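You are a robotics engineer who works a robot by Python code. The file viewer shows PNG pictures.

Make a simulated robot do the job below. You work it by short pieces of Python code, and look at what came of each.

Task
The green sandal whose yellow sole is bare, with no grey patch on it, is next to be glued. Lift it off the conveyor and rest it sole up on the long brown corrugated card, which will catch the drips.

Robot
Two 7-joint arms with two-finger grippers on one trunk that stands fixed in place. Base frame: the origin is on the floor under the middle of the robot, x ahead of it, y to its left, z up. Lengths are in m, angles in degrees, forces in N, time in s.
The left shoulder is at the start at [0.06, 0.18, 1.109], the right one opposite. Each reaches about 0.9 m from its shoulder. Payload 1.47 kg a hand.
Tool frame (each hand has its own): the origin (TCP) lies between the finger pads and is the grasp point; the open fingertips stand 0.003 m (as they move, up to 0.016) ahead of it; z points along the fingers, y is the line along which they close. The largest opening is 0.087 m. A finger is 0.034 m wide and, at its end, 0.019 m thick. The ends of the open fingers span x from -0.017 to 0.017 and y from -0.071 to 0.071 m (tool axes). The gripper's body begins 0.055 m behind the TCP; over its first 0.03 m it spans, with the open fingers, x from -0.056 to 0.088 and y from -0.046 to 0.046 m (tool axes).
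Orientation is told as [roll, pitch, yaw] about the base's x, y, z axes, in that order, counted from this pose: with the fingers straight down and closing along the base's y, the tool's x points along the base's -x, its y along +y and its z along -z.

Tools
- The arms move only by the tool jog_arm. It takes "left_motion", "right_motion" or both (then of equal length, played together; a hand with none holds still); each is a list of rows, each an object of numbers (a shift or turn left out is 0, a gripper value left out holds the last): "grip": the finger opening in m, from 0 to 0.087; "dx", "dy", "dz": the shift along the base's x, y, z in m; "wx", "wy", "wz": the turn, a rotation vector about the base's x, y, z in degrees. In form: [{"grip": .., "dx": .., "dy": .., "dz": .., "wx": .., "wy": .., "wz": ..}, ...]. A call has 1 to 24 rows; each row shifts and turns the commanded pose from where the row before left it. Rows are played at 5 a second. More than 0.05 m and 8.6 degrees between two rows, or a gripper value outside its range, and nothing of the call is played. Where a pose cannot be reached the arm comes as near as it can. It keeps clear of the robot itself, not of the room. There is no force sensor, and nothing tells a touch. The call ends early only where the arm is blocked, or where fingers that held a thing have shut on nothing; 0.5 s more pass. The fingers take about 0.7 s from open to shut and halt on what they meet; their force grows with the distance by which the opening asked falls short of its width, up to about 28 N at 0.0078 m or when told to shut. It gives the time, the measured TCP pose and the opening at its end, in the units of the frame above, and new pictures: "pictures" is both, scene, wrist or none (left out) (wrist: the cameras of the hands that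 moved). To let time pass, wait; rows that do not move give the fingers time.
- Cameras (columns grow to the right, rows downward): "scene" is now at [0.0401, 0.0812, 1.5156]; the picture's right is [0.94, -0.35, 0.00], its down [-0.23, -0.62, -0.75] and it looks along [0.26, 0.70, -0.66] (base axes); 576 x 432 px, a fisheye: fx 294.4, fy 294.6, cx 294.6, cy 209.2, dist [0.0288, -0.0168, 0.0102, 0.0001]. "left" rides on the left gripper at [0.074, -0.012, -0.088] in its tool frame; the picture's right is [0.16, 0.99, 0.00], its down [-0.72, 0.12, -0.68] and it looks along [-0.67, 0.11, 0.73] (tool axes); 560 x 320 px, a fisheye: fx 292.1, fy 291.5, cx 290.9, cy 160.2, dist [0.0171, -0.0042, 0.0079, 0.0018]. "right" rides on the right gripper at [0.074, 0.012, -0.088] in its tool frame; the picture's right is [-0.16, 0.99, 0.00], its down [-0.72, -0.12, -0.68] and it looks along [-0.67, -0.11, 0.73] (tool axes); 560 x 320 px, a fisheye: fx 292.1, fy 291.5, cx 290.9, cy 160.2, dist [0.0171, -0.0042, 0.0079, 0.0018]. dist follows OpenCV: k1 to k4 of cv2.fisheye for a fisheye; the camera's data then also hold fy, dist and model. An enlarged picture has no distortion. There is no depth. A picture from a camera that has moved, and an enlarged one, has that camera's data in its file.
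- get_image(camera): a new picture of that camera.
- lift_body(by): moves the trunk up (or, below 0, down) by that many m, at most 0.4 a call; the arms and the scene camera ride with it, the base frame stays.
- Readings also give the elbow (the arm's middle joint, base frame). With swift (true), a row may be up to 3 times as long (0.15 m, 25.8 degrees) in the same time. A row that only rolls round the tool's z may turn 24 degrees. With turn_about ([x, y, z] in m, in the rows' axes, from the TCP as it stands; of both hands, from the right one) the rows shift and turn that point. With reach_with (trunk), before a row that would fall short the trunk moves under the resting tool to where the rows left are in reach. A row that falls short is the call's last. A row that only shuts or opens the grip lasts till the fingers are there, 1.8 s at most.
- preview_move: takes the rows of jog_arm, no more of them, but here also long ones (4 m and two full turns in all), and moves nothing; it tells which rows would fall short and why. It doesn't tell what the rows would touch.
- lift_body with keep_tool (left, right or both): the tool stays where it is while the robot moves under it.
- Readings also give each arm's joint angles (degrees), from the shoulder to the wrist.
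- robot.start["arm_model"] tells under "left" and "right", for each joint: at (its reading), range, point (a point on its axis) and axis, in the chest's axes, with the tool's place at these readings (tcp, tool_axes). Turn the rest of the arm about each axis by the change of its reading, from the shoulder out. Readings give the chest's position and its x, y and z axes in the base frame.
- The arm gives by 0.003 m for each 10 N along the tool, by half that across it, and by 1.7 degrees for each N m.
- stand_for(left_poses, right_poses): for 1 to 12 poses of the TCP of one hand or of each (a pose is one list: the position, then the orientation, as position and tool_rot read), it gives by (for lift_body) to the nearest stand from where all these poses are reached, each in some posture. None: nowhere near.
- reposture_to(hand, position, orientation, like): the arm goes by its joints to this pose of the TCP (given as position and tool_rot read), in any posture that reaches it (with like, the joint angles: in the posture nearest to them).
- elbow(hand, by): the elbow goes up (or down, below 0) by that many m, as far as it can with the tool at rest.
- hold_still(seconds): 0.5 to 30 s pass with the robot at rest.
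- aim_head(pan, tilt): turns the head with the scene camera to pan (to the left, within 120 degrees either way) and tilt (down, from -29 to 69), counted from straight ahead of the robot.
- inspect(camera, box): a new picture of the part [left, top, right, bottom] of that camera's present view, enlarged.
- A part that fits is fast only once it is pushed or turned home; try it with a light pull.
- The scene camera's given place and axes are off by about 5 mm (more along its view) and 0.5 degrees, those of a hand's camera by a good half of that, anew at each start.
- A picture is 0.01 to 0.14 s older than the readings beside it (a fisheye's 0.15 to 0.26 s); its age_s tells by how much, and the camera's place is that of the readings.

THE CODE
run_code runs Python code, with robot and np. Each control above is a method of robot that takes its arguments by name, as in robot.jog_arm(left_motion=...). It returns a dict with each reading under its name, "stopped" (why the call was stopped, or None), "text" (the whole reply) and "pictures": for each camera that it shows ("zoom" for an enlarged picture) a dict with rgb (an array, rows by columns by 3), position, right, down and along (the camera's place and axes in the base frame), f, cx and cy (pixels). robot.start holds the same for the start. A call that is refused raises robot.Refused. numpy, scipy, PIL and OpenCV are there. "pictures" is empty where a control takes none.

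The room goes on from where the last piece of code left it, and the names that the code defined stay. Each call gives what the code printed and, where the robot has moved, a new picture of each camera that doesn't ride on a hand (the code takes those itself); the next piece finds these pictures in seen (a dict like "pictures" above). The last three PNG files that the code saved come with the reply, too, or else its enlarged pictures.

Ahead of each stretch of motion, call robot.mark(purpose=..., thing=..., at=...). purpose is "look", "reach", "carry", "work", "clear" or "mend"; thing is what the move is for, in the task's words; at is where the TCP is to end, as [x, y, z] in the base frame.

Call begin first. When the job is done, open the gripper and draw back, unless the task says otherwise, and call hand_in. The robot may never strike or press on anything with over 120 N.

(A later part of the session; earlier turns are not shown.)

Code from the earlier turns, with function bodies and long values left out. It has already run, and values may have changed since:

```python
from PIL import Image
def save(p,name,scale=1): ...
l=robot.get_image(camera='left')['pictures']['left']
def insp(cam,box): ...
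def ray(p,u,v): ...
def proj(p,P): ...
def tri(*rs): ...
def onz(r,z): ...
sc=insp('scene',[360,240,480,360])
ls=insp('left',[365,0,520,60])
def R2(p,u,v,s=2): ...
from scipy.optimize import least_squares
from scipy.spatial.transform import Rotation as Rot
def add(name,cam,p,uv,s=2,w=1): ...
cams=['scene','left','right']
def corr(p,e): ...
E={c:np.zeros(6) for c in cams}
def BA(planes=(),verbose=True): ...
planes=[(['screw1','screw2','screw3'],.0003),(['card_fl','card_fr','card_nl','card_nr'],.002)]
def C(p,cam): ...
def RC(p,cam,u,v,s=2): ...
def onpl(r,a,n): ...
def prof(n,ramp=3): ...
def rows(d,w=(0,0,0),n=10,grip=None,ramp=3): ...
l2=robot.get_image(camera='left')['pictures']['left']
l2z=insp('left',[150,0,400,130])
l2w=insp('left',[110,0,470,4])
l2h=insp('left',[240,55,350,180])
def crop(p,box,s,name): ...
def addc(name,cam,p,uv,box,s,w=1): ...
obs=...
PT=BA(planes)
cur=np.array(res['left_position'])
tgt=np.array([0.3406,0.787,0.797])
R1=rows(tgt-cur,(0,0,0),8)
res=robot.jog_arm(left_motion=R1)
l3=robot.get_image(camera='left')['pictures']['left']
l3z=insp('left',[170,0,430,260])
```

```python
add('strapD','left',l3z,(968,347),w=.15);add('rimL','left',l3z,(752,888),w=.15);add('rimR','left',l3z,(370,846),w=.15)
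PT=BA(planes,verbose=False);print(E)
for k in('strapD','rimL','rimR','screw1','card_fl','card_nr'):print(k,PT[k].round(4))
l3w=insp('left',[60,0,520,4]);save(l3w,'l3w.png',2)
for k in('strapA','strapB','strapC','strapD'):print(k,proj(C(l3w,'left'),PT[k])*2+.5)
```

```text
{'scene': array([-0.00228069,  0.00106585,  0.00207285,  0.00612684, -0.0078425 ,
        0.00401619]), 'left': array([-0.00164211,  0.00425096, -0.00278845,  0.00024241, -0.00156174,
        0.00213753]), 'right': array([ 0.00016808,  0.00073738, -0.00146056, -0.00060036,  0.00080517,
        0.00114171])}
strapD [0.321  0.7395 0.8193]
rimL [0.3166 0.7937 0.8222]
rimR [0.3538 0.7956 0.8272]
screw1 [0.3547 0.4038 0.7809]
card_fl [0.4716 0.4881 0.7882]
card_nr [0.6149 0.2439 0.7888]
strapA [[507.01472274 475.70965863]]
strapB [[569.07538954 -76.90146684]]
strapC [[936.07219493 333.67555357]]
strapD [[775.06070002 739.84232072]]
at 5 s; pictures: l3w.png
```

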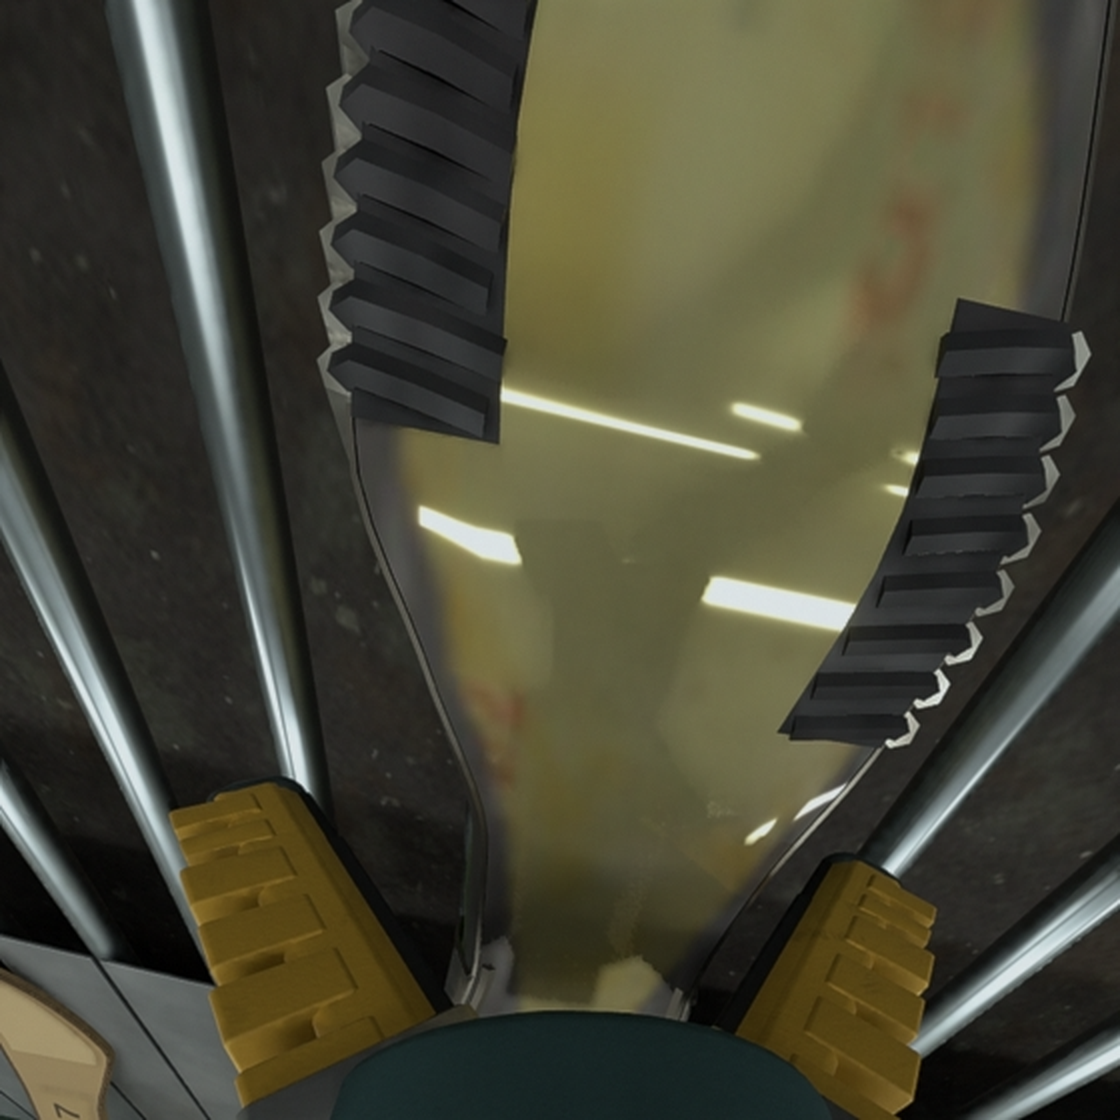

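```python
def toolR(rot): return Rot.from_euler('xyz',rot,degrees=True).as_matrix()@np.diag([-1,1,-1])
am=robot.start['arm_model']['left']
def FK(q,chest):
    p=np.array(am['tcp']);A=np.array(am['tool_axes']).T
    for i in range(6,-1,-1):
        Rm=Rot.from_rotvec(np.array(am['axis'][i])*np.radians(q[i]-am['at'][i])).as_matrix();c=np.array(am['point'][i])
        p=c+Rm@(p-c);A=Rm@A
    return p+np.array(chest),A
for p_,rot,q in [(l,[0,0,0],am['at']),(l2,[0,0,89.9],[56.4, 48.8, -17.2, 49.2, 5.3, 64.8, 22.6]),(l3,res['left_tool_rot'],res['left_joint angles'])]:
    print((p_['position']-toolR(rot)@[.074,-.012,-.088]).round(4),FK(q,res['chest position'])[0].round(4))
for p_ in (l2,l2z,l2w,l2h,l3,l3z,l3w): print(p_['position'],p_['along'])
add('strapA','left',l3w,(500,444),w=.2);add('strapC','left',l3w,(957,297),w=.2)
PT=BA(planes)
```

```text
[0.3517 0.5239 1.1332] [0.3524 0.5256 1.1302]
[0.3424 0.7834 0.9222] [0.3428 0.786  0.9186]
[0.3449 0.7863 0.7979] [0.344  0.7888 0.7944]
[0.3543 0.7094 1.0102] [-0.1079  0.6716 -0.733 ]
[0.3543 0.7094 1.0102] [-0.1079  0.6716 -0.733 ]
[0.3543 0.7094 1.0102] [-0.1079  0.6716 -0.733 ]
[0.3543 0.7094 1.0102] [-0.1079  0.6716 -0.733 ]
[0.3454 0.7126 0.887 ] [-0.0125  0.6686 -0.7435]
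[0.3454 0.7126 0.887 ] [-0.0125  0.6686 -0.7435]
[0.3454 0.7126 0.887 ] [-0.0125  0.6686 -0.7435]
scene [-1.   0.5  3.8] [ 0.31 -0.61  0.46]
left [ 0.8  5.7 -0.7] [ 0.58 -0.25  0.08]
right [ 0.7 -0.6 -2.3] [ 0.11  0.06 -0.02]
cost 42.252155451566495
brk [0.4756 0.2648 0.7809] [1.7 1.4 2.7] [0.2, 0.7, 0.2]
card_fl [0.4691 0.4889 0.7871] [1.4 0.9 2.9] [0.4, 0.2]
card_fr [0.595  0.4976 0.7832] [2.2 1.2 3.1] [1.9, 1.1]
card_nl [0.4876 0.2355 0.7907] [1.8 1.5 2.6] [0.8, 0.6, 0.1]
card_nr [0.6124 0.2452 0.7871] [2.3 1.9 3.1] [0.1, 0.2]
dot [0.346  0.6851 0.8019] [0.5 0.5 1.7] [0.6, 1.3, 0.8]
endL [0.3249 0.8754 0.841 ] [0.9 2.2 2.7] [1.2, 0.5]
endR [0.3366 0.8733 0.8454] [0.9 2.5 2.9] [1.0, 0.4]
pL1 [0.321  0.8467 0.8332] [0.8 1.7 2.6] [0.1, 0.0]
pL3 [0.3218 0.8558 0.8367] [0.8 1.9 2.6] [0.2, 0.1]
pL4 [0.3224 0.8584 0.8373] [0.8 1.9 2.6] [0.1, 0.1]
pL7 [0.3275 0.8641 0.8394] [0.9 2.1 2.7] [0.3, 0.1]
pR1 [0.3445 0.8457 0.8391] [0.8 2.2 3.1] [1.5, 0.6]
pR3 [0.3425 0.8558 0.8406] [0.8 2.4 3.1] [0.7, 0.3]
pR4 [0.3414 0.8579 0.8415] [0.8 2.4 3.1] [0.5, 0.2]
pR7 [0.3359 0.8633 0.8418] [0.8 2.3 2.9] [0.2, 0.1]
phonecam [0.4603 0.4045 0.7913] [1.5 0.9 2.9] [0.2, 0.1]
rimL [0.315  0.7934 0.8221] [0.7 0.8 2. ] [0.7, 0.7, 1.4]
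rimR [0.3519 0.7956 0.8266] [0.7 0.8 2. ] [2.3, 1.6, 2.1]
screw1 [0.3524 0.4048 0.7807] [1.  0.7 2.6] [0.2, 0.1]
screw2 [0.4395 0.2793 0.7806] [1.6 1.3 2.6] [0.5, 0.3]
screw3 [0.352  0.2757 0.7807] [1.3 1.2 2.6] [0.3, 0.2]
strapA [0.361  0.7178 0.8193] [0.6 0.6 1.7] [0.5, 0.3, 1.8, 3.1]
strapB [0.3636 0.68   0.8006] [0.6 0.5 1.7] [0.9, 1.7, 0.9]
strapC [0.3187 0.6984 0.8073] [0.5 0.5 1.7] [0.8, 0.7, 1.2, 2.2]
strapD [0.3193 0.7396 0.8198] [0.6 0.6 1.9] [0.6, 0.4, 0.6]
tape [0.6586 0.548  0.7625] [3.  1.5 3.8] [0.7, 0.5, 0.4]
toeL [0.3274 0.6441 0.7737] [1.9 3.3 8.5] [0.3, 0.1]
toeR [0.3716 0.6498 0.7711] [2.6 3.7 9.2] [0.1, 0.1]
at 5 s; pictures: none, as the robot has not moved
```

```python
EP={}
def pkey(cam,p): return (cam,)+tuple(np.round(p['position'],4))
def C(p,cam): return corr(p,E[cam]+EP.get(pkey(cam,p),np.zeros(6)))
def BA(planes=(),verbose=True):
    names=sorted({o[0] for o in obs})
    names=[n for n in names if sum(o[0]==n for o in obs)>1]
    ob=[o for o in obs if o[0] in names]
    keys=sorted({pkey(o[1],o[2]) for o in ob})
    P0=np.array([tri(*[ray(o[2],o[3],o[4]) for o in ob if o[0]==n])[0] for n in names])
    Bs=np.array([np.stack([o[2]['right'],o[2]['down'],o[2]['along']],1) for o in ob])
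    dl=np.array([np.linalg.solve(B,ray(o[2],o[3],o[4])[1]) for B,o in zip(Bs,ob)])
    ci=np.array([cams.index(o[1]) for o in ob]);ki=np.array([3+keys.index(pkey(o[1],o[2])) for o in ob]);ni=np.array([names.index(o[0]) for o in ob])
    pos0=np.array([o[2]['position'] for o in ob]);W=np.array([o[5] for o in ob])
    sig=np.concatenate([[.004,.004,.007]+[np.radians(.4)]*3]+[[.0022,.0022,.004]+[np.radians(.25)]*3]*2+[([.0013]*3+[np.radians(.12)]*3 if k[0]!='scene' else [.0003]*3+[np.radians(.08)]*3) for k in keys])
    m=len(sig)
    def f(x):
        e=x[:m].reshape(-1,6);P=x[m:].reshape(-1,3);ee=e[ci]+e[ki]
        pos=pos0+np.einsum('nij,nj->ni',Bs,ee[:,:3]);d=np.einsum('nij,nj->ni',Bs,Rot.from_rotvec(ee[:,3:]).apply(dl))
        v=P[ni]-pos;v/=np.linalg.norm(v,axis=1)[:,None]
        res=[x[:m]/sig,(np.cross(v,d)/0.001*W[:,None]).ravel()]
        for pl,sg in planes:
            zz=np.array([P[names.index(n),2] for n in pl]);res.append((zz-zz.mean())/sg)
        return np.concatenate(res)
    sol=least_squares(f,np.concatenate([np.zeros(m),P0.ravel()]),x_scale=0.003)
    sd=np.sqrt(np.diag(np.linalg.inv(sol.jac.T@sol.jac)))
    e=sol.x[:m].reshape(-1,6)
    for i,c in enumerate(cams+keys):
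        (E if i<3 else EP)[c]=e[i]
        if verbose: print(c if i<3 else (c[0],[float(a) for a in c[1:]]),(e[i][:3]*1000).round(1),np.degrees(e[i][3:]).round(2))
    PT={n:sol.x[m+3*i:m+3+3*i] for i,n in enumerate(names)}
    if verbose:
        print('cost',sol.cost)
        rr=sol.fun[m:m+3*len(ob)].reshape(-1,3)
        for i,n in enumerate(names): print(n,PT[n].round(4),(sd[m+3*i:m+3+3*i]*1000).round(1),[round(float(np.linalg.norm(rr[j])),1) for j,o in enumerate(ob) if o[0]==n])
    return PT
PT=BA(planes)
for a_,b_ in [('rimL','rimR'),('pL1','pR1'),('pL3','pR3'),('pL4','pR4')]:
    d=PT[b_]-PT[a_];print(a_,((PT[a_]+PT[b_])/2).round(4),'roll',np.degrees(np.arctan2(d[2],d[0])).round(1),'yaw',np.degrees(np.arctan2(d[1],d[0])).round(1))
res_pre=res
res=robot.jog_arm(left_motion=[dict(dx=-.002,dz=.0005,grip=.075),dict(dx=-.0012,dz=.0005,grip=.064),dict(grip=.052),dict(grip=0.0)])
print(res['text'])
res_grip=res
l4=robot.get_image(camera='left')['pictures']['left'];save(l4,'l4.png',2)
l4w=insp('left',[60,0,520,4]);save(l4w,'l4w.png',2)
```

```text
scene [-2.   1.6  4.1] [ 0.24 -0.41  0.11]
left [-0.8  0.6 -0.3] [-0.24 -0.15  0.02]
right [0.1 0.7 0.5] [-0.06  0.01  0.02]
('left', [0.2777, 0.5119, 1.2212]) [-0.2 -0.1  0.1] [-0.03  0.03 -0.08]
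('left', [0.3454, 0.7126, 0.887]) [0.3 1.2 0.9] [-0.04  0.03 -0.06]
('left', [0.3543, 0.7094, 1.0102]) [-0.4 -0.8 -1. ] [ 0.02 -0.1   0.15]
('right', [0.4646, 0.0204, 1.1412]) [0.  0.3 0.1] [-0.01  0.    0.01]
('scene', [0.0401, 0.0812, 1.5156]) [-0.  0.  0.] [ 0.01 -0.02  0.  ]
cost 16.064096613428003
brk [0.4801 0.2639 0.779 ] [2.2 1.8 3.6] [0.1, 0.5, 0.3]
card_fl [0.4727 0.4882 0.7855] [1.9 1.5 3.7] [0.3, 0.1]
card_fr [0.5997 0.4973 0.7819] [2.7 1.8 3.9] [1.7, 0.9]
card_nl [0.492  0.2346 0.7889] [2.2 1.9 3.6] [0.6, 0.5, 0.1]
card_nr [0.6171 0.2442 0.7859] [2.8 2.3 4. ] [0.1, 0.3]
dot [0.3481 0.6838 0.7999] [1.3 1.4 3. ] [0.4, 0.6, 0.4]
endL [0.3266 0.8773 0.8357] [1.5 3.2 3.7] [0.6, 0.3]
endR [0.3385 0.876  0.8392] [1.5 3.4 3.9] [0.7, 0.3]
pL1 [0.3227 0.847  0.8287] [1.5 2.6 3.6] [0.1, 0.0]
pL3 [0.3234 0.8566 0.8318] [1.5 2.8 3.6] [0.0, 0.0]
pL4 [0.3241 0.8594 0.8324] [1.5 2.8 3.7] [0.1, 0.0]
pL7 [0.3292 0.8655 0.8342] [1.5 3.  3.8] [0.1, 0.0]
pR1 [0.3465 0.8465 0.834 ] [1.5 3.  4. ] [0.7, 0.3]
pR3 [0.3445 0.8574 0.8348] [1.5 3.2 4.1] [0.2, 0.1]
pR4 [0.3434 0.8596 0.8356] [1.5 3.3 4.1] [0.2, 0.1]
pR7 [0.3377 0.8652 0.836 ] [1.5 3.2 3.9] [0.2, 0.1]
phonecam [0.4641 0.4037 0.7895] [1.9 1.5 3.7] [0.2, 0.1]
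rimL [0.3171 0.7915 0.8202] [1.4 1.8 3. ] [0.1, 0.3, 0.9]
rimR [0.3539 0.7932 0.8255] [1.4 1.9 3.1] [1.2, 0.8, 1.1]
screw1 [0.3561 0.4038 0.7778] [1.6 1.4 3.4] [0.4, 0.2]
screw2 [0.4441 0.2782 0.7778] [2.  1.8 3.4] [0.3, 0.2]
screw3 [0.3561 0.2747 0.7778] [1.8 1.7 3.4] [0.1, 0.1]
strapA [0.363  0.7164 0.8174] [1.4 1.5 3. ] [0.6, 0.3, 0.3, 0.5]
strapB [0.3655 0.6789 0.7987] [1.4 1.4 3. ] [0.6, 0.6, 0.4]
strapC [0.3208 0.6972 0.8045] [1.3 1.4 2.9] [0.4, 0.3, 0.6, 0.9]
strapD [0.3216 0.7379 0.8179] [1.3 1.5 3. ] [0.2, 0.2, 0.6]
tape [0.6643 0.5482 0.7611] [3.5 2.1 4.5] [0.2, 0.1, 0.1]
toeL [0.3303 0.6429 0.7713] [2.3 3.6 9. ] [0.2, 0.1]
toeR [0.3747 0.6489 0.7687] [3.  4.  9.7] [0.2, 0.1]
rimL [0.3355 0.7924 0.8228] roll 8.1 yaw 2.7
pL1 [0.3346 0.8468 0.8314] roll 12.6 yaw -1.4
pL3 [0.334  0.857  0.8333] roll 8.0 yaw 2.3
pL4 [0.3337 0.8595 0.834 ] roll 9.7 yaw 0.7
time_s: 6.4
left_position: [0.3393, 0.7876, 0.7974]
left_tool_rot: [-8.4, 0.1, 91.4]
left_finger_gap: 0.0601
left_joint angles: [63.2, 58.8, -11.2, 49.0, 12.4, 51.3, 16.7]
left_elbow: [0.2035, 0.5136, 1.152]
right_position: [0.5376, 0.0097, 1.0528]
right_tool_rot: [-0.1, -0.1, 0.0]
right_finger_gap: 0.0868
right_joint angles: [-28.0, 38.2, -4.0, 94.4, -18.7, 57.4, 36.1]
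right_elbow: [0.2867, -0.1594, 1.3955]
left joints allow a turn about the tool's z of: [210.0, -170.0]
trunk travel left (down, up): [-0.108, 0.122]
chest position: [0.0303, 0.001, 1.1074]
chest axes: [[1.0, 0.0001, 0.0003], [-0.0001, 1.0, -0.0001], [-0.0003, 0.0001, 1.0]]
head pan, tilt: [69.7, 41.5]
at 6 s; pictures: scene, l4.png, l4w.png
```

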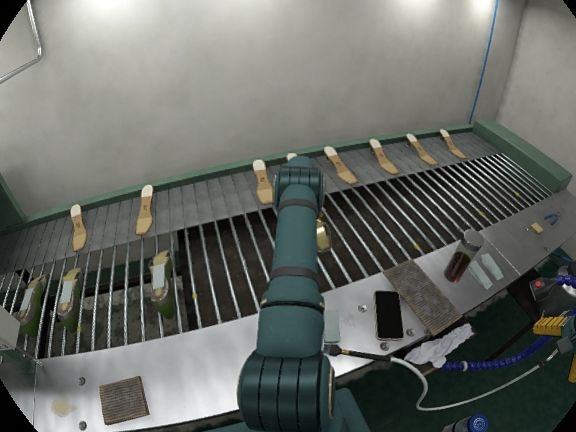

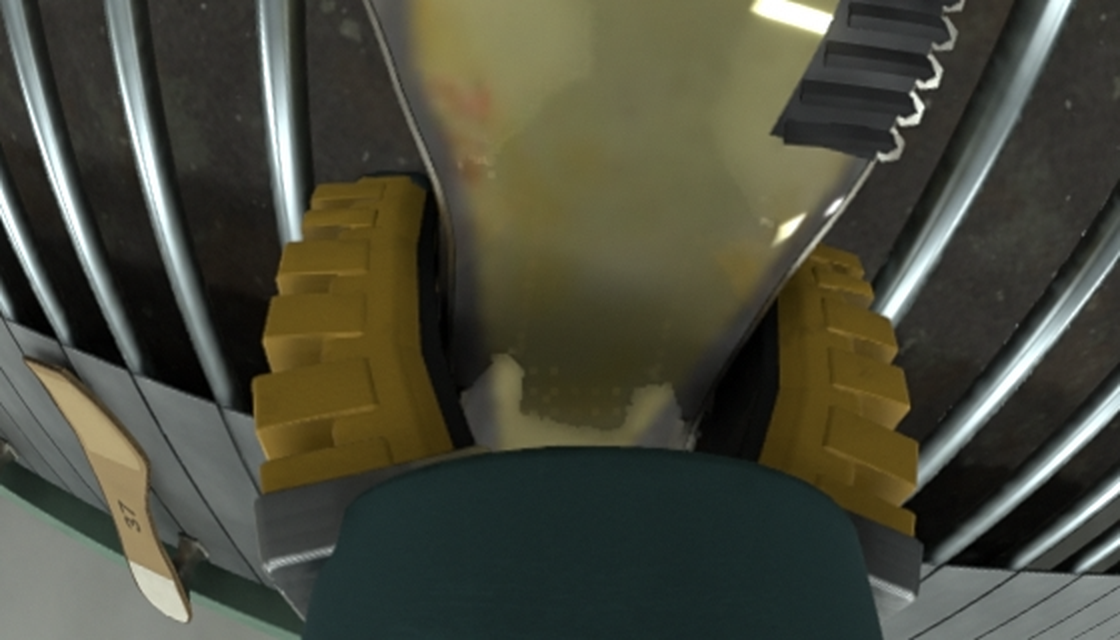

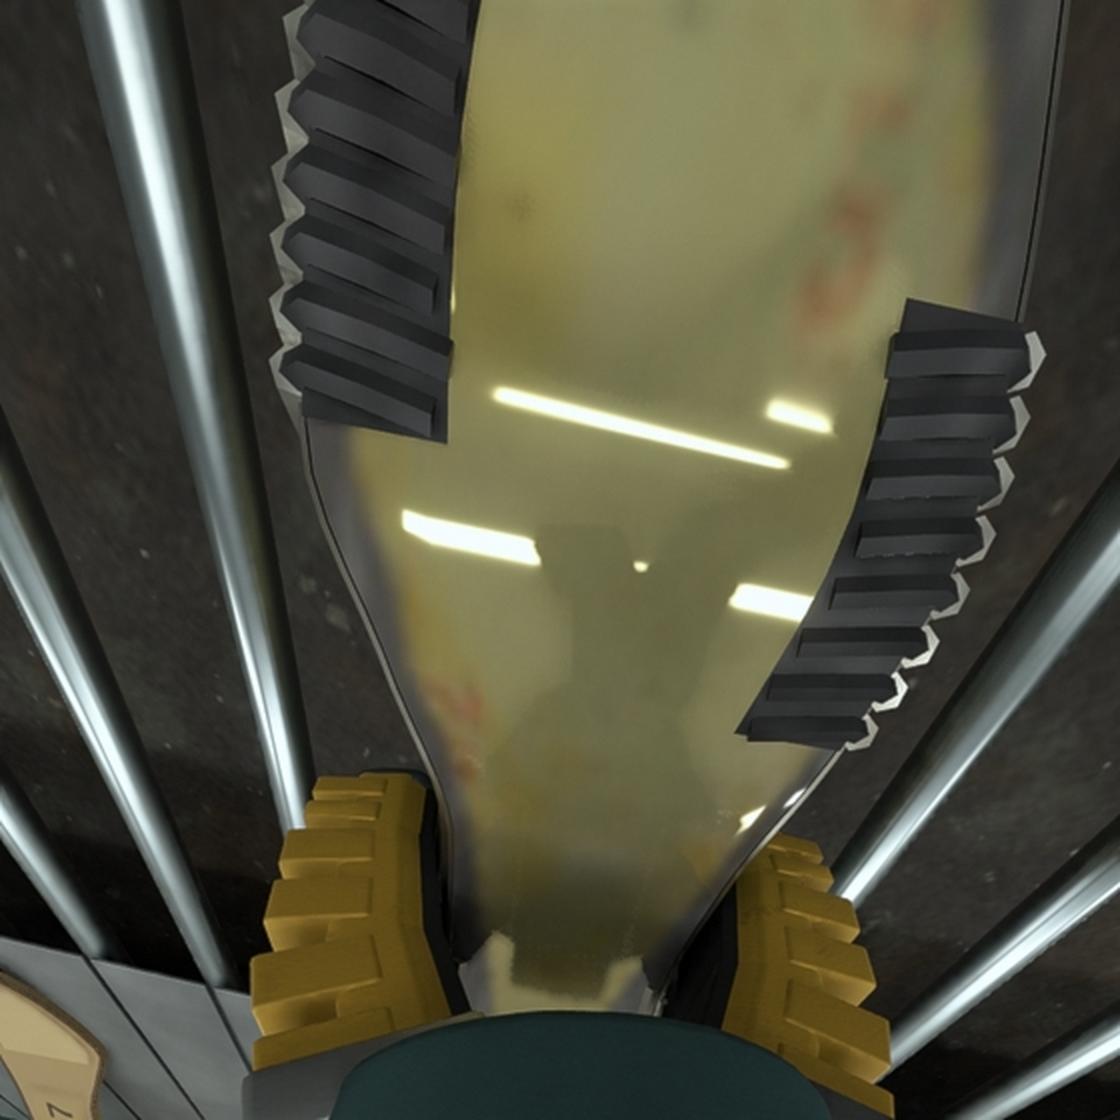

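```python
robot.mark(purpose='carry',thing='green sandal with the bare yellow sole',at=[0.543,0.39,0.86])
R1=[dict(dx=-.001,dz=.006),dict(dx=-.002,dz=.013),dict(dx=-.002,dz=.02),dict(dx=0,dz=.024,wy=1.5),dict(dx=.003,dy=-.002,dz=.025,wy=2.5),dict(dx=.006,dy=-.006,dz=.022,wy=2.5),dict(dx=.006,dy=-.007,dz=.015,wy=1.5),dict(dx=.003,dy=-.004,dz=.007,wy=.5)]
res=robot.jog_arm(left_motion=R1)
print(res['text'])
res_lift=res
l5=robot.get_image(camera='left')['pictures']['left']
l5w=insp('left',[60,0,520,4]);save(l5w,'l5w.png',2)
s5=insp('scene',[285,155,375,245]);save(s5,'s5.png',2)
```

```text
time_s: 8.4
left_position: [0.3542, 0.7681, 0.9306]
left_tool_rot: [-0.1, 0.0, 91.5]
left_finger_gap: 0.0591
left_joint angles: [53.4, 45.7, -18.3, 54.6, 5.1, 62.8, 25.6]
left_elbow: [0.2201, 0.4801, 1.2429]
right_position: [0.5381, 0.0097, 1.0525]
right_tool_rot: [-0.1, -0.1, 0.0]
right_finger_gap: 0.0868
right_joint angles: [-28.0, 38.2, -4.0, 94.4, -18.7, 57.4, 36.1]
right_elbow: [0.2867, -0.1594, 1.3955]
left joints allow a turn about the tool's z of: [220.0, -160.0]
trunk travel left (down, up): [-0.108, 0.122]
chest position: [0.0309, 0.0012, 1.1074]
chest axes: [[1.0, 0.0, -0.0003], [0.0, 1.0, -0.0003], [0.0003, 0.0003, 1.0]]
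head pan, tilt: [69.7, 41.5]
at 8 s; pictures: scene, l5w.png, s5.png
```

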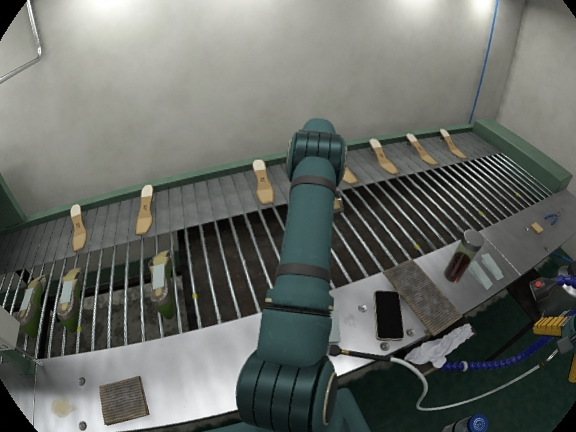

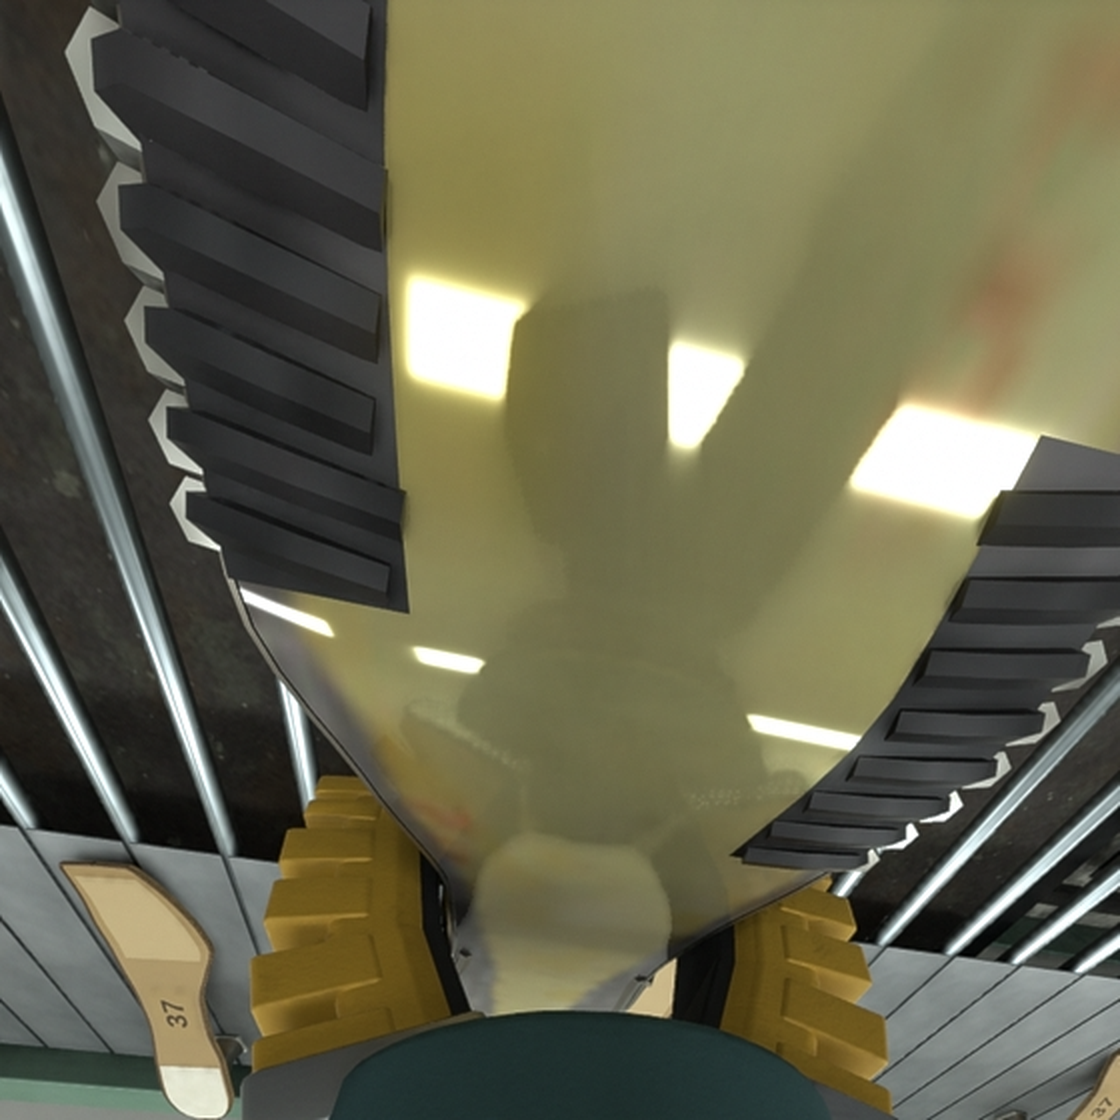

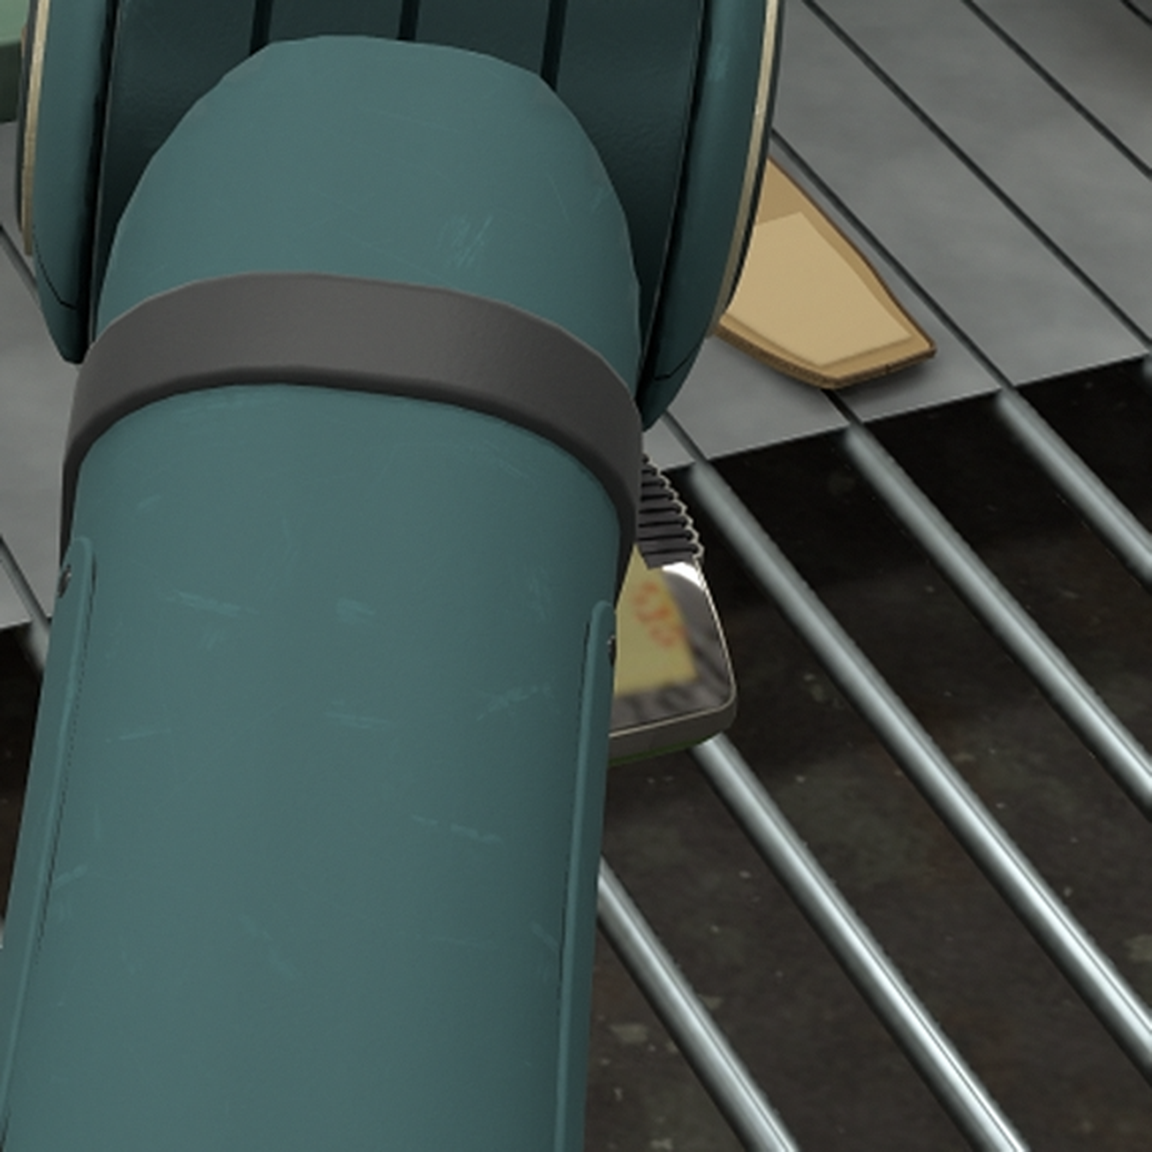

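```python
M0={k:v.copy() for k,v in PT.items()}
piv=np.array([0.3393,0.7876,0.7974])
def pnp(ob,tcp):
    def f(x):
        Rm=Rot.from_rotvec(x[3:]);out=[]
        for n,cam,p,uv,w in ob:
            o,d=RC(p,cam,*uv);P=Rm.apply(M0[n]-piv)+tcp+x[:3]
            out+=list(np.cross(P-o,d)*1000*w)
        return np.array(out)
    sol=least_squares(f,np.zeros(6),x_scale=.01)
    print('t',(sol.x[:3]*1000).round(1),'rotvec',np.degrees(sol.x[3:]).round(1),'euler yxz',Rot.from_rotvec(sol.x[3:]).as_euler('yxz',degrees=True).round(1),'res',np.linalg.norm(sol.fun.reshape(-1,3),axis=1).round(2))
    return sol.x
x5=pnp([('strapA','left',l5w,(408,613),1),('strapC','left',l5w,(1042,436),1),('strapD','left',l5w,(730,855),1),('rimR','left',l5w,(471,953),1),('rimL','left',l5w,(637,977),1),('strapB','scene',s5,(648,568),.2)],np.array(res['left_position']))
l5b=insp('left',[60,0,520,4])
print(np.abs(l5b['rgb'].astype(int)-l5w['rgb']).mean())
l5z=insp('left',[215,130,365,240]);save(l5z,'l5z.png',2);save(l5,'l5.png',2)
```

```text
t [ 1.  -3.3 -4.3] rotvec [-24.8   9.   -2.6] euler yxz [  9.  -24.9  -0.6] res [0.37 0.16 0.46 0.64 0.6  0.19]
7.137457482993197
at 8 s; pictures: l5z.png, l5.png
```

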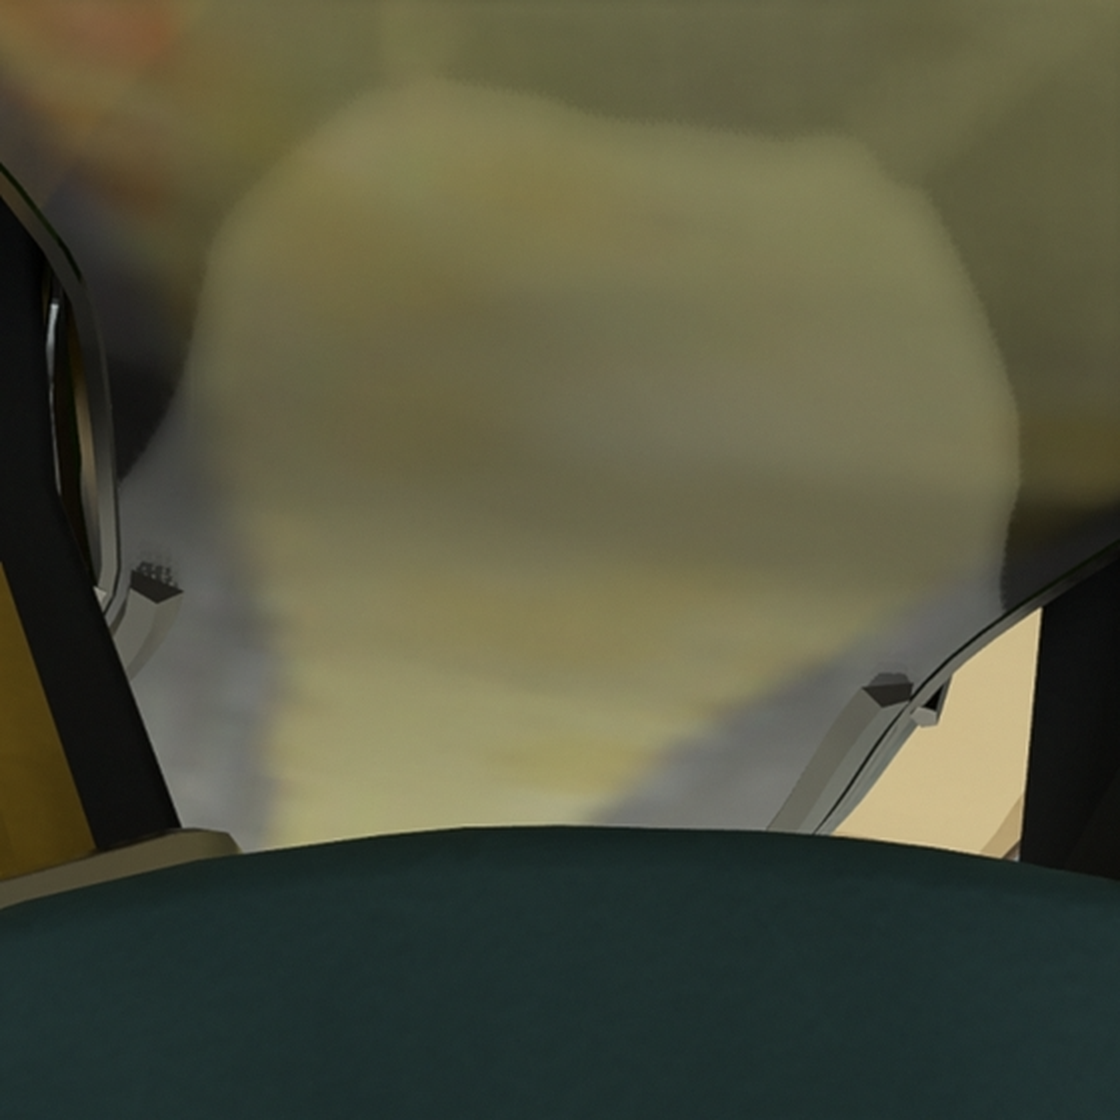

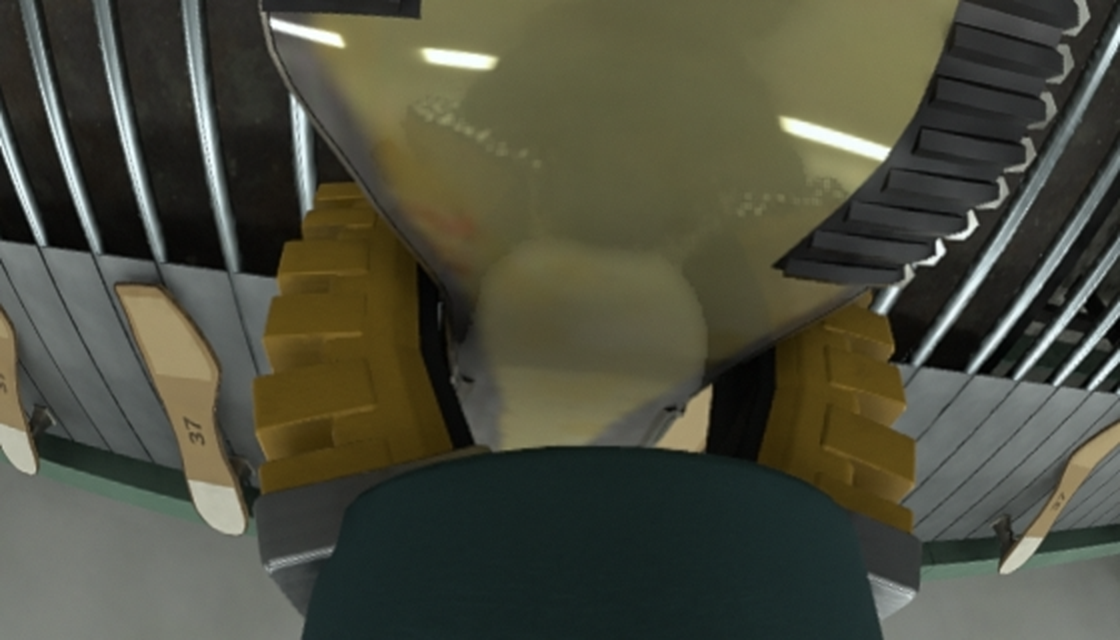

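```python
print('bottle base',onz(RC(sc,'scene',668,310),.778),onz(RC(sc,'scene',780,389),.778),onz(RC(sc,'scene',828,368),.778))
cur=np.array(res['left_position'])
tgt=np.array([0.544,0.386,0.912])
R1=rows(tgt-cur,(0,0,3),15,ramp=4)
for r_ in R1: r_['dz']=0.0
for r_,k in zip(R1[-6:],prof(6,2)): r_['dz']=float((tgt-cur)[2]*k)
print(robot.preview_move(left_motion=R1)['text'])
robot.mark(purpose='carry',thing='green sandal with the bare yellow sole',at=[0.544,0.386,0.866])
res=robot.jog_arm(left_motion=R1)
print(res['text'])
res_hov=res
l6w=insp('left',[60,0,520,4]);save(l6w,'l6w.png',2)
s6=insp('scene',[375,220,485,330]);save(s6,'s6.png',2)
r6=insp('right',[470,0,560,110]);save(r6,'r6.png',2)
```

```text
bottle base [0.6637 0.3987 0.778 ] [0.6786 0.3517 0.778 ] [0.7052 0.3526 0.778 ]
every row is in reach
time_s: 11.8
left_position: [0.5431, 0.3852, 0.9103]
left_tool_rot: [-0.2, 0.0, 94.3]
left_finger_gap: 0.0587
left_joint angles: [4.4, 39.6, -24.7, 96.0, -4.7, 39.0, 75.0]
left_elbow: [0.3156, 0.3003, 1.3416]
right_position: [0.5381, 0.0097, 1.0525]
right_tool_rot: [-0.1, -0.1, 0.0]
right_finger_gap: 0.0868
right_joint angles: [-28.0, 38.2, -4.0, 94.4, -18.7, 57.4, 36.1]
right_elbow: [0.2867, -0.1594, 1.3955]
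left joints allow a turn about the tool's z of: [290.0, -140.0]
trunk travel left (down, up): [-0.108, 0.122]
chest position: [0.0309, 0.0011, 1.1072]
chest axes: [[1.0, 0.0, -0.0003], [0.0, 1.0, -0.0002], [0.0003, 0.0002, 1.0]]
head pan, tilt: [69.7, 41.5]
at 12 s; pictures: scene, l6w.png, s6.png, r6.png
```

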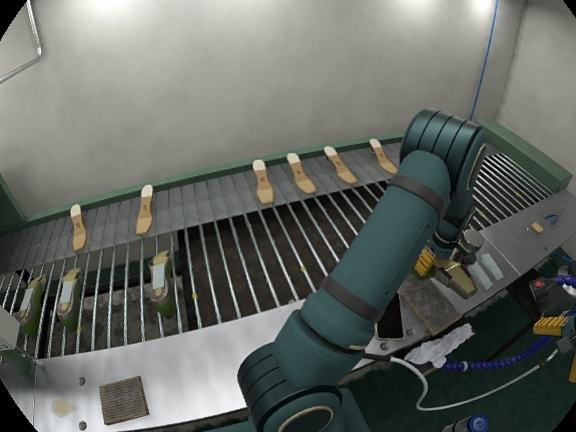

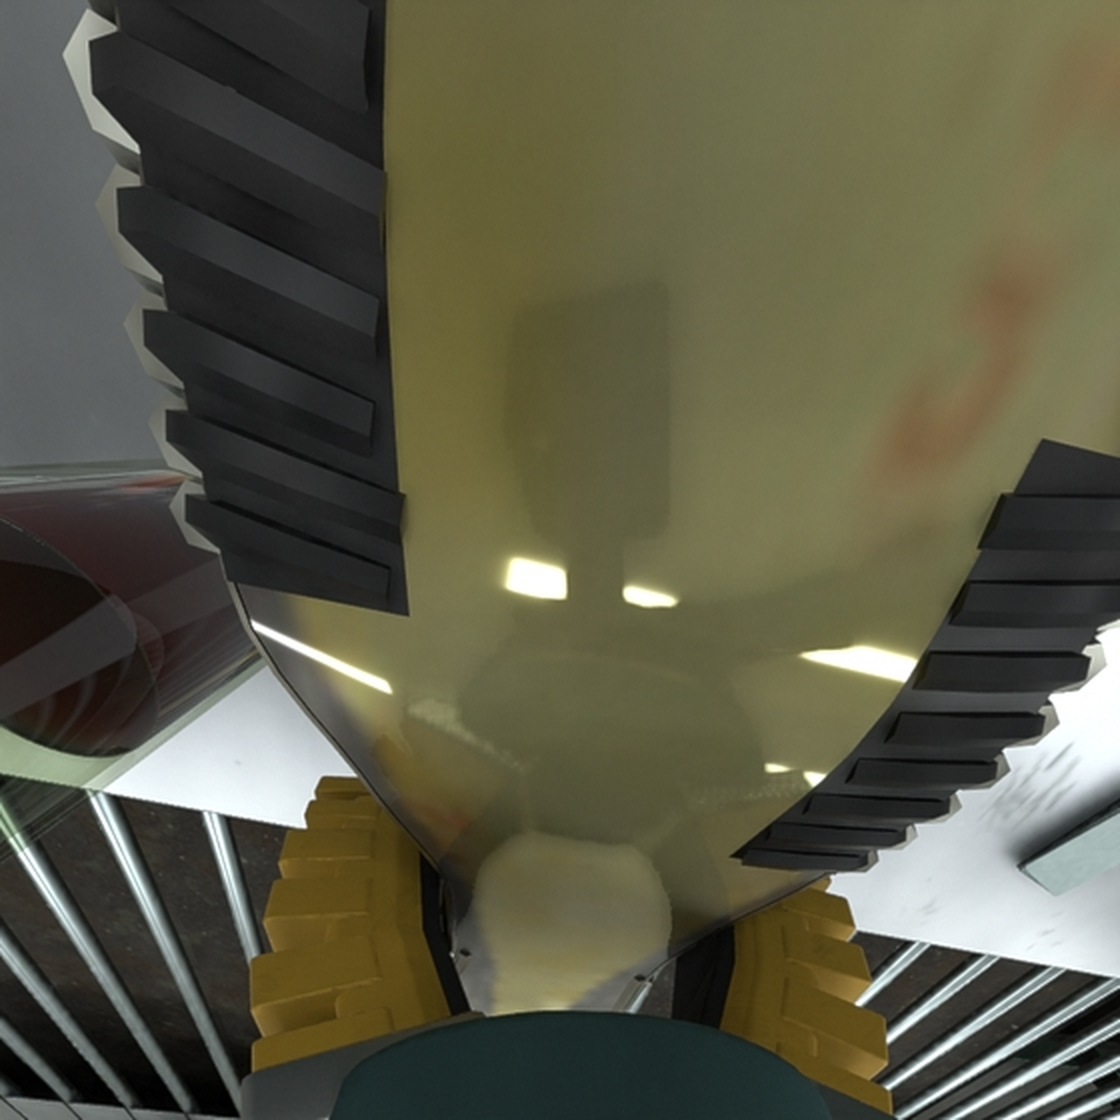

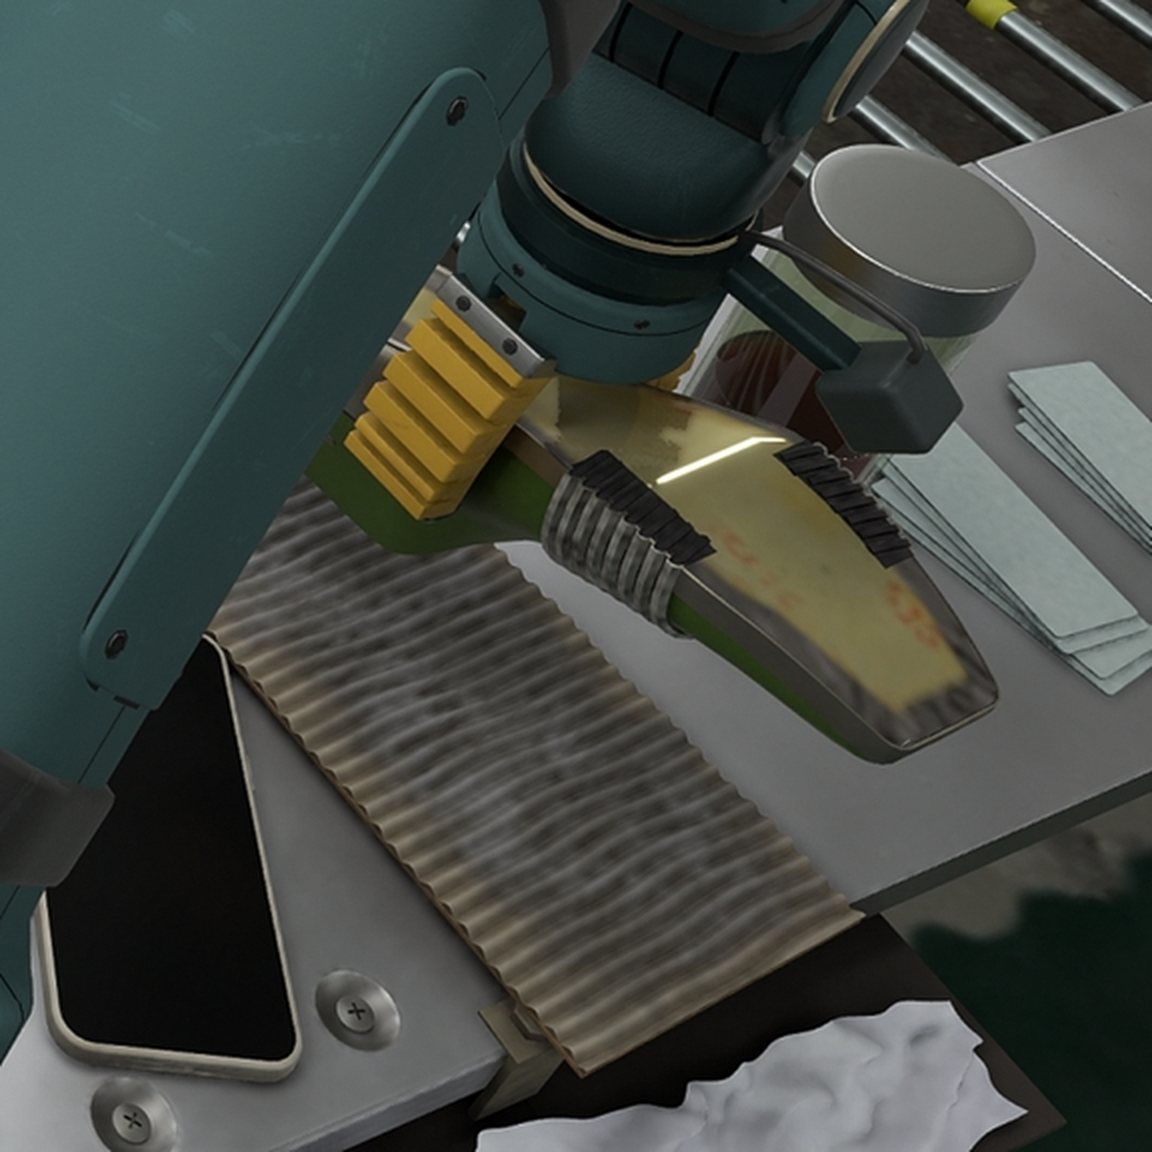

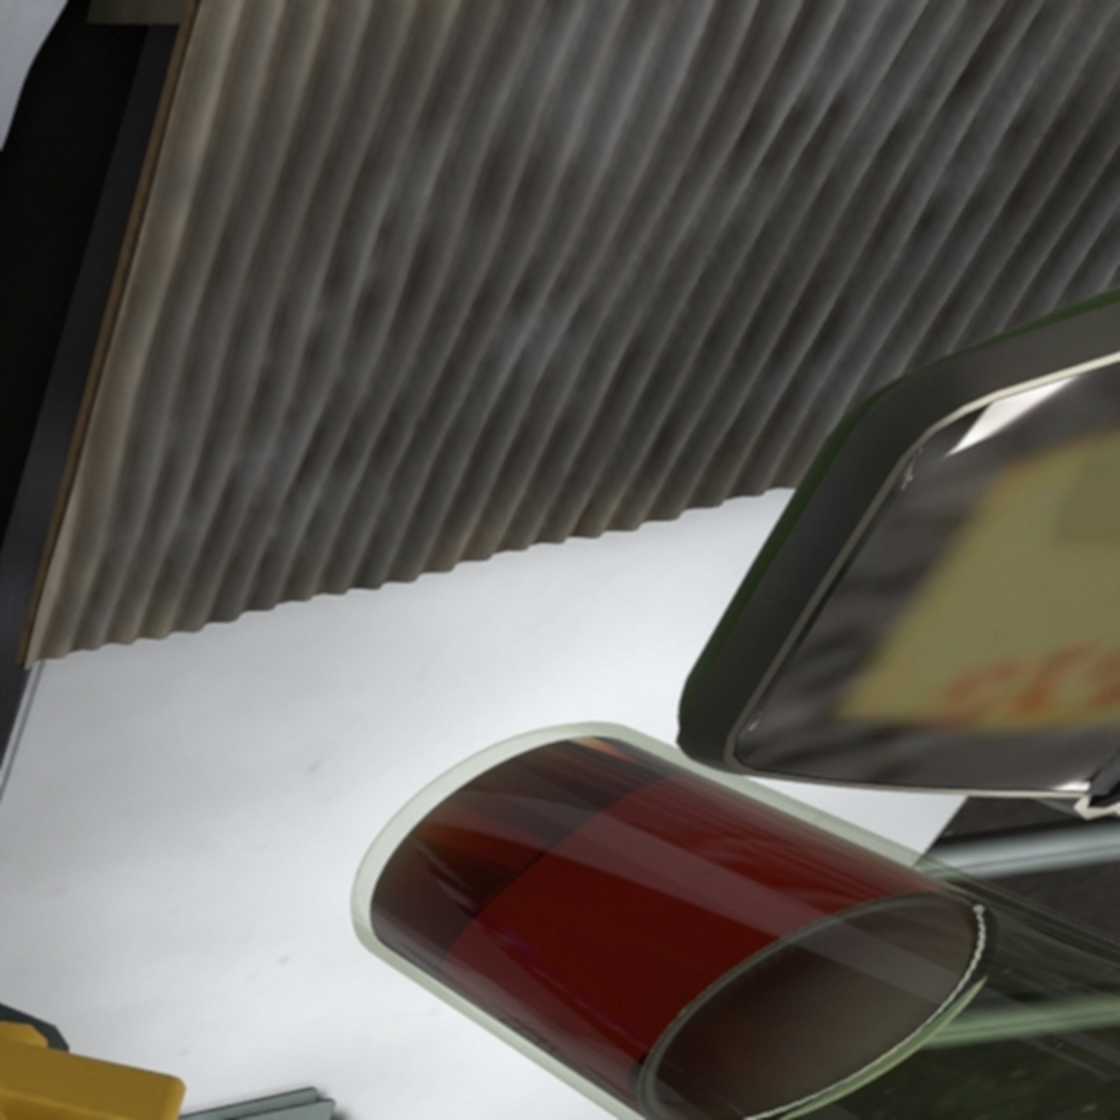

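```python
tcp6=np.array(res['left_position'])
x6=pnp([('strapA','left',l6w,(408,616),1),('strapC','left',l6w,(1044,438),1),('strapD','left',l6w,(730,856),1),('rimR','left',l6w,(471,953),1),('rimL','left',l6w,(636,977),1),('strapB','scene',s6,(886,568),.3),('strapA','scene',s6,(776,456),.3),('strapC','scene',s6,(717,552),.3),('strapD','scene',s6,(607,449),.3)],tcp6)
s6a=insp('scene',[395,245,440,290]);save(s6a,'s6a.png',2)
s6b=insp('scene',[435,258,480,303]);save(s6b,'s6b.png',2)
yaw=np.radians(4.0);Lx=np.array([np.cos(yaw),np.sin(yaw),0]);Ay=np.array([-np.sin(yaw),np.cos(yaw),0])
for off in(-.008,-.012,-.016):
    print(off,[(round(float((P-tcp6)@Ay),4),round(float(P[2]),4)) for P in [onpl(RC(s6,'scene',*uv),tcp6+Lx*off,Lx) for uv in [(307,476),(345,512),(383,547),(402,554),(440,551),(497,541)]]])
# toe edge direction from two planes
def pn(p,cam,a,b): return np.cross(RC(p,cam,*a)[1],RC(p,cam,*b)[1])
d=np.cross(pn(s6,'scene',(915,748),(992,708)),pn(r6,'right',(900,467),(748,712)));d/=np.linalg.norm(d);print(d)
print(tri(RC(s6,'scene',903,750),RC(r6,'right',925,437)),tri(RC(s6,'scene',997,700),RC(r6,'right',730,760)))
```

```text
t [ 2.9 -4.5 -4.8] rotvec [-25.6   7.9   0.2] euler yxz [  8.5 -25.5   2.1] res [0.26 0.11 0.75 0.58 0.59 0.62 0.62 0.55 0.63]
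-0.008 [(0.051, 0.8213), (0.0319, 0.8234), (0.0136, 0.8259), (0.0064, 0.8313), (-0.0048, 0.8482), (-0.0198, 0.8742)]
-0.012 [(0.0486, 0.8266), (0.0296, 0.8288), (0.0115, 0.8313), (0.0043, 0.8366), (-0.0068, 0.8534), (-0.0218, 0.8791)]
-0.016 [(0.0461, 0.832), (0.0273, 0.8341), (0.0093, 0.8366), (0.0022, 0.8419), (-0.0089, 0.8585), (-0.0237, 0.8841)]
[ 0.99716549  0.06684611 -0.0345337 ]
(array([0.5399, 0.2412, 0.9431]), [0.0001, 0.0001]) (array([0.5789, 0.2443, 0.9417]), [0.0003, 0.0003])
at 12 s; pictures: s6a.png, s6b.png
```

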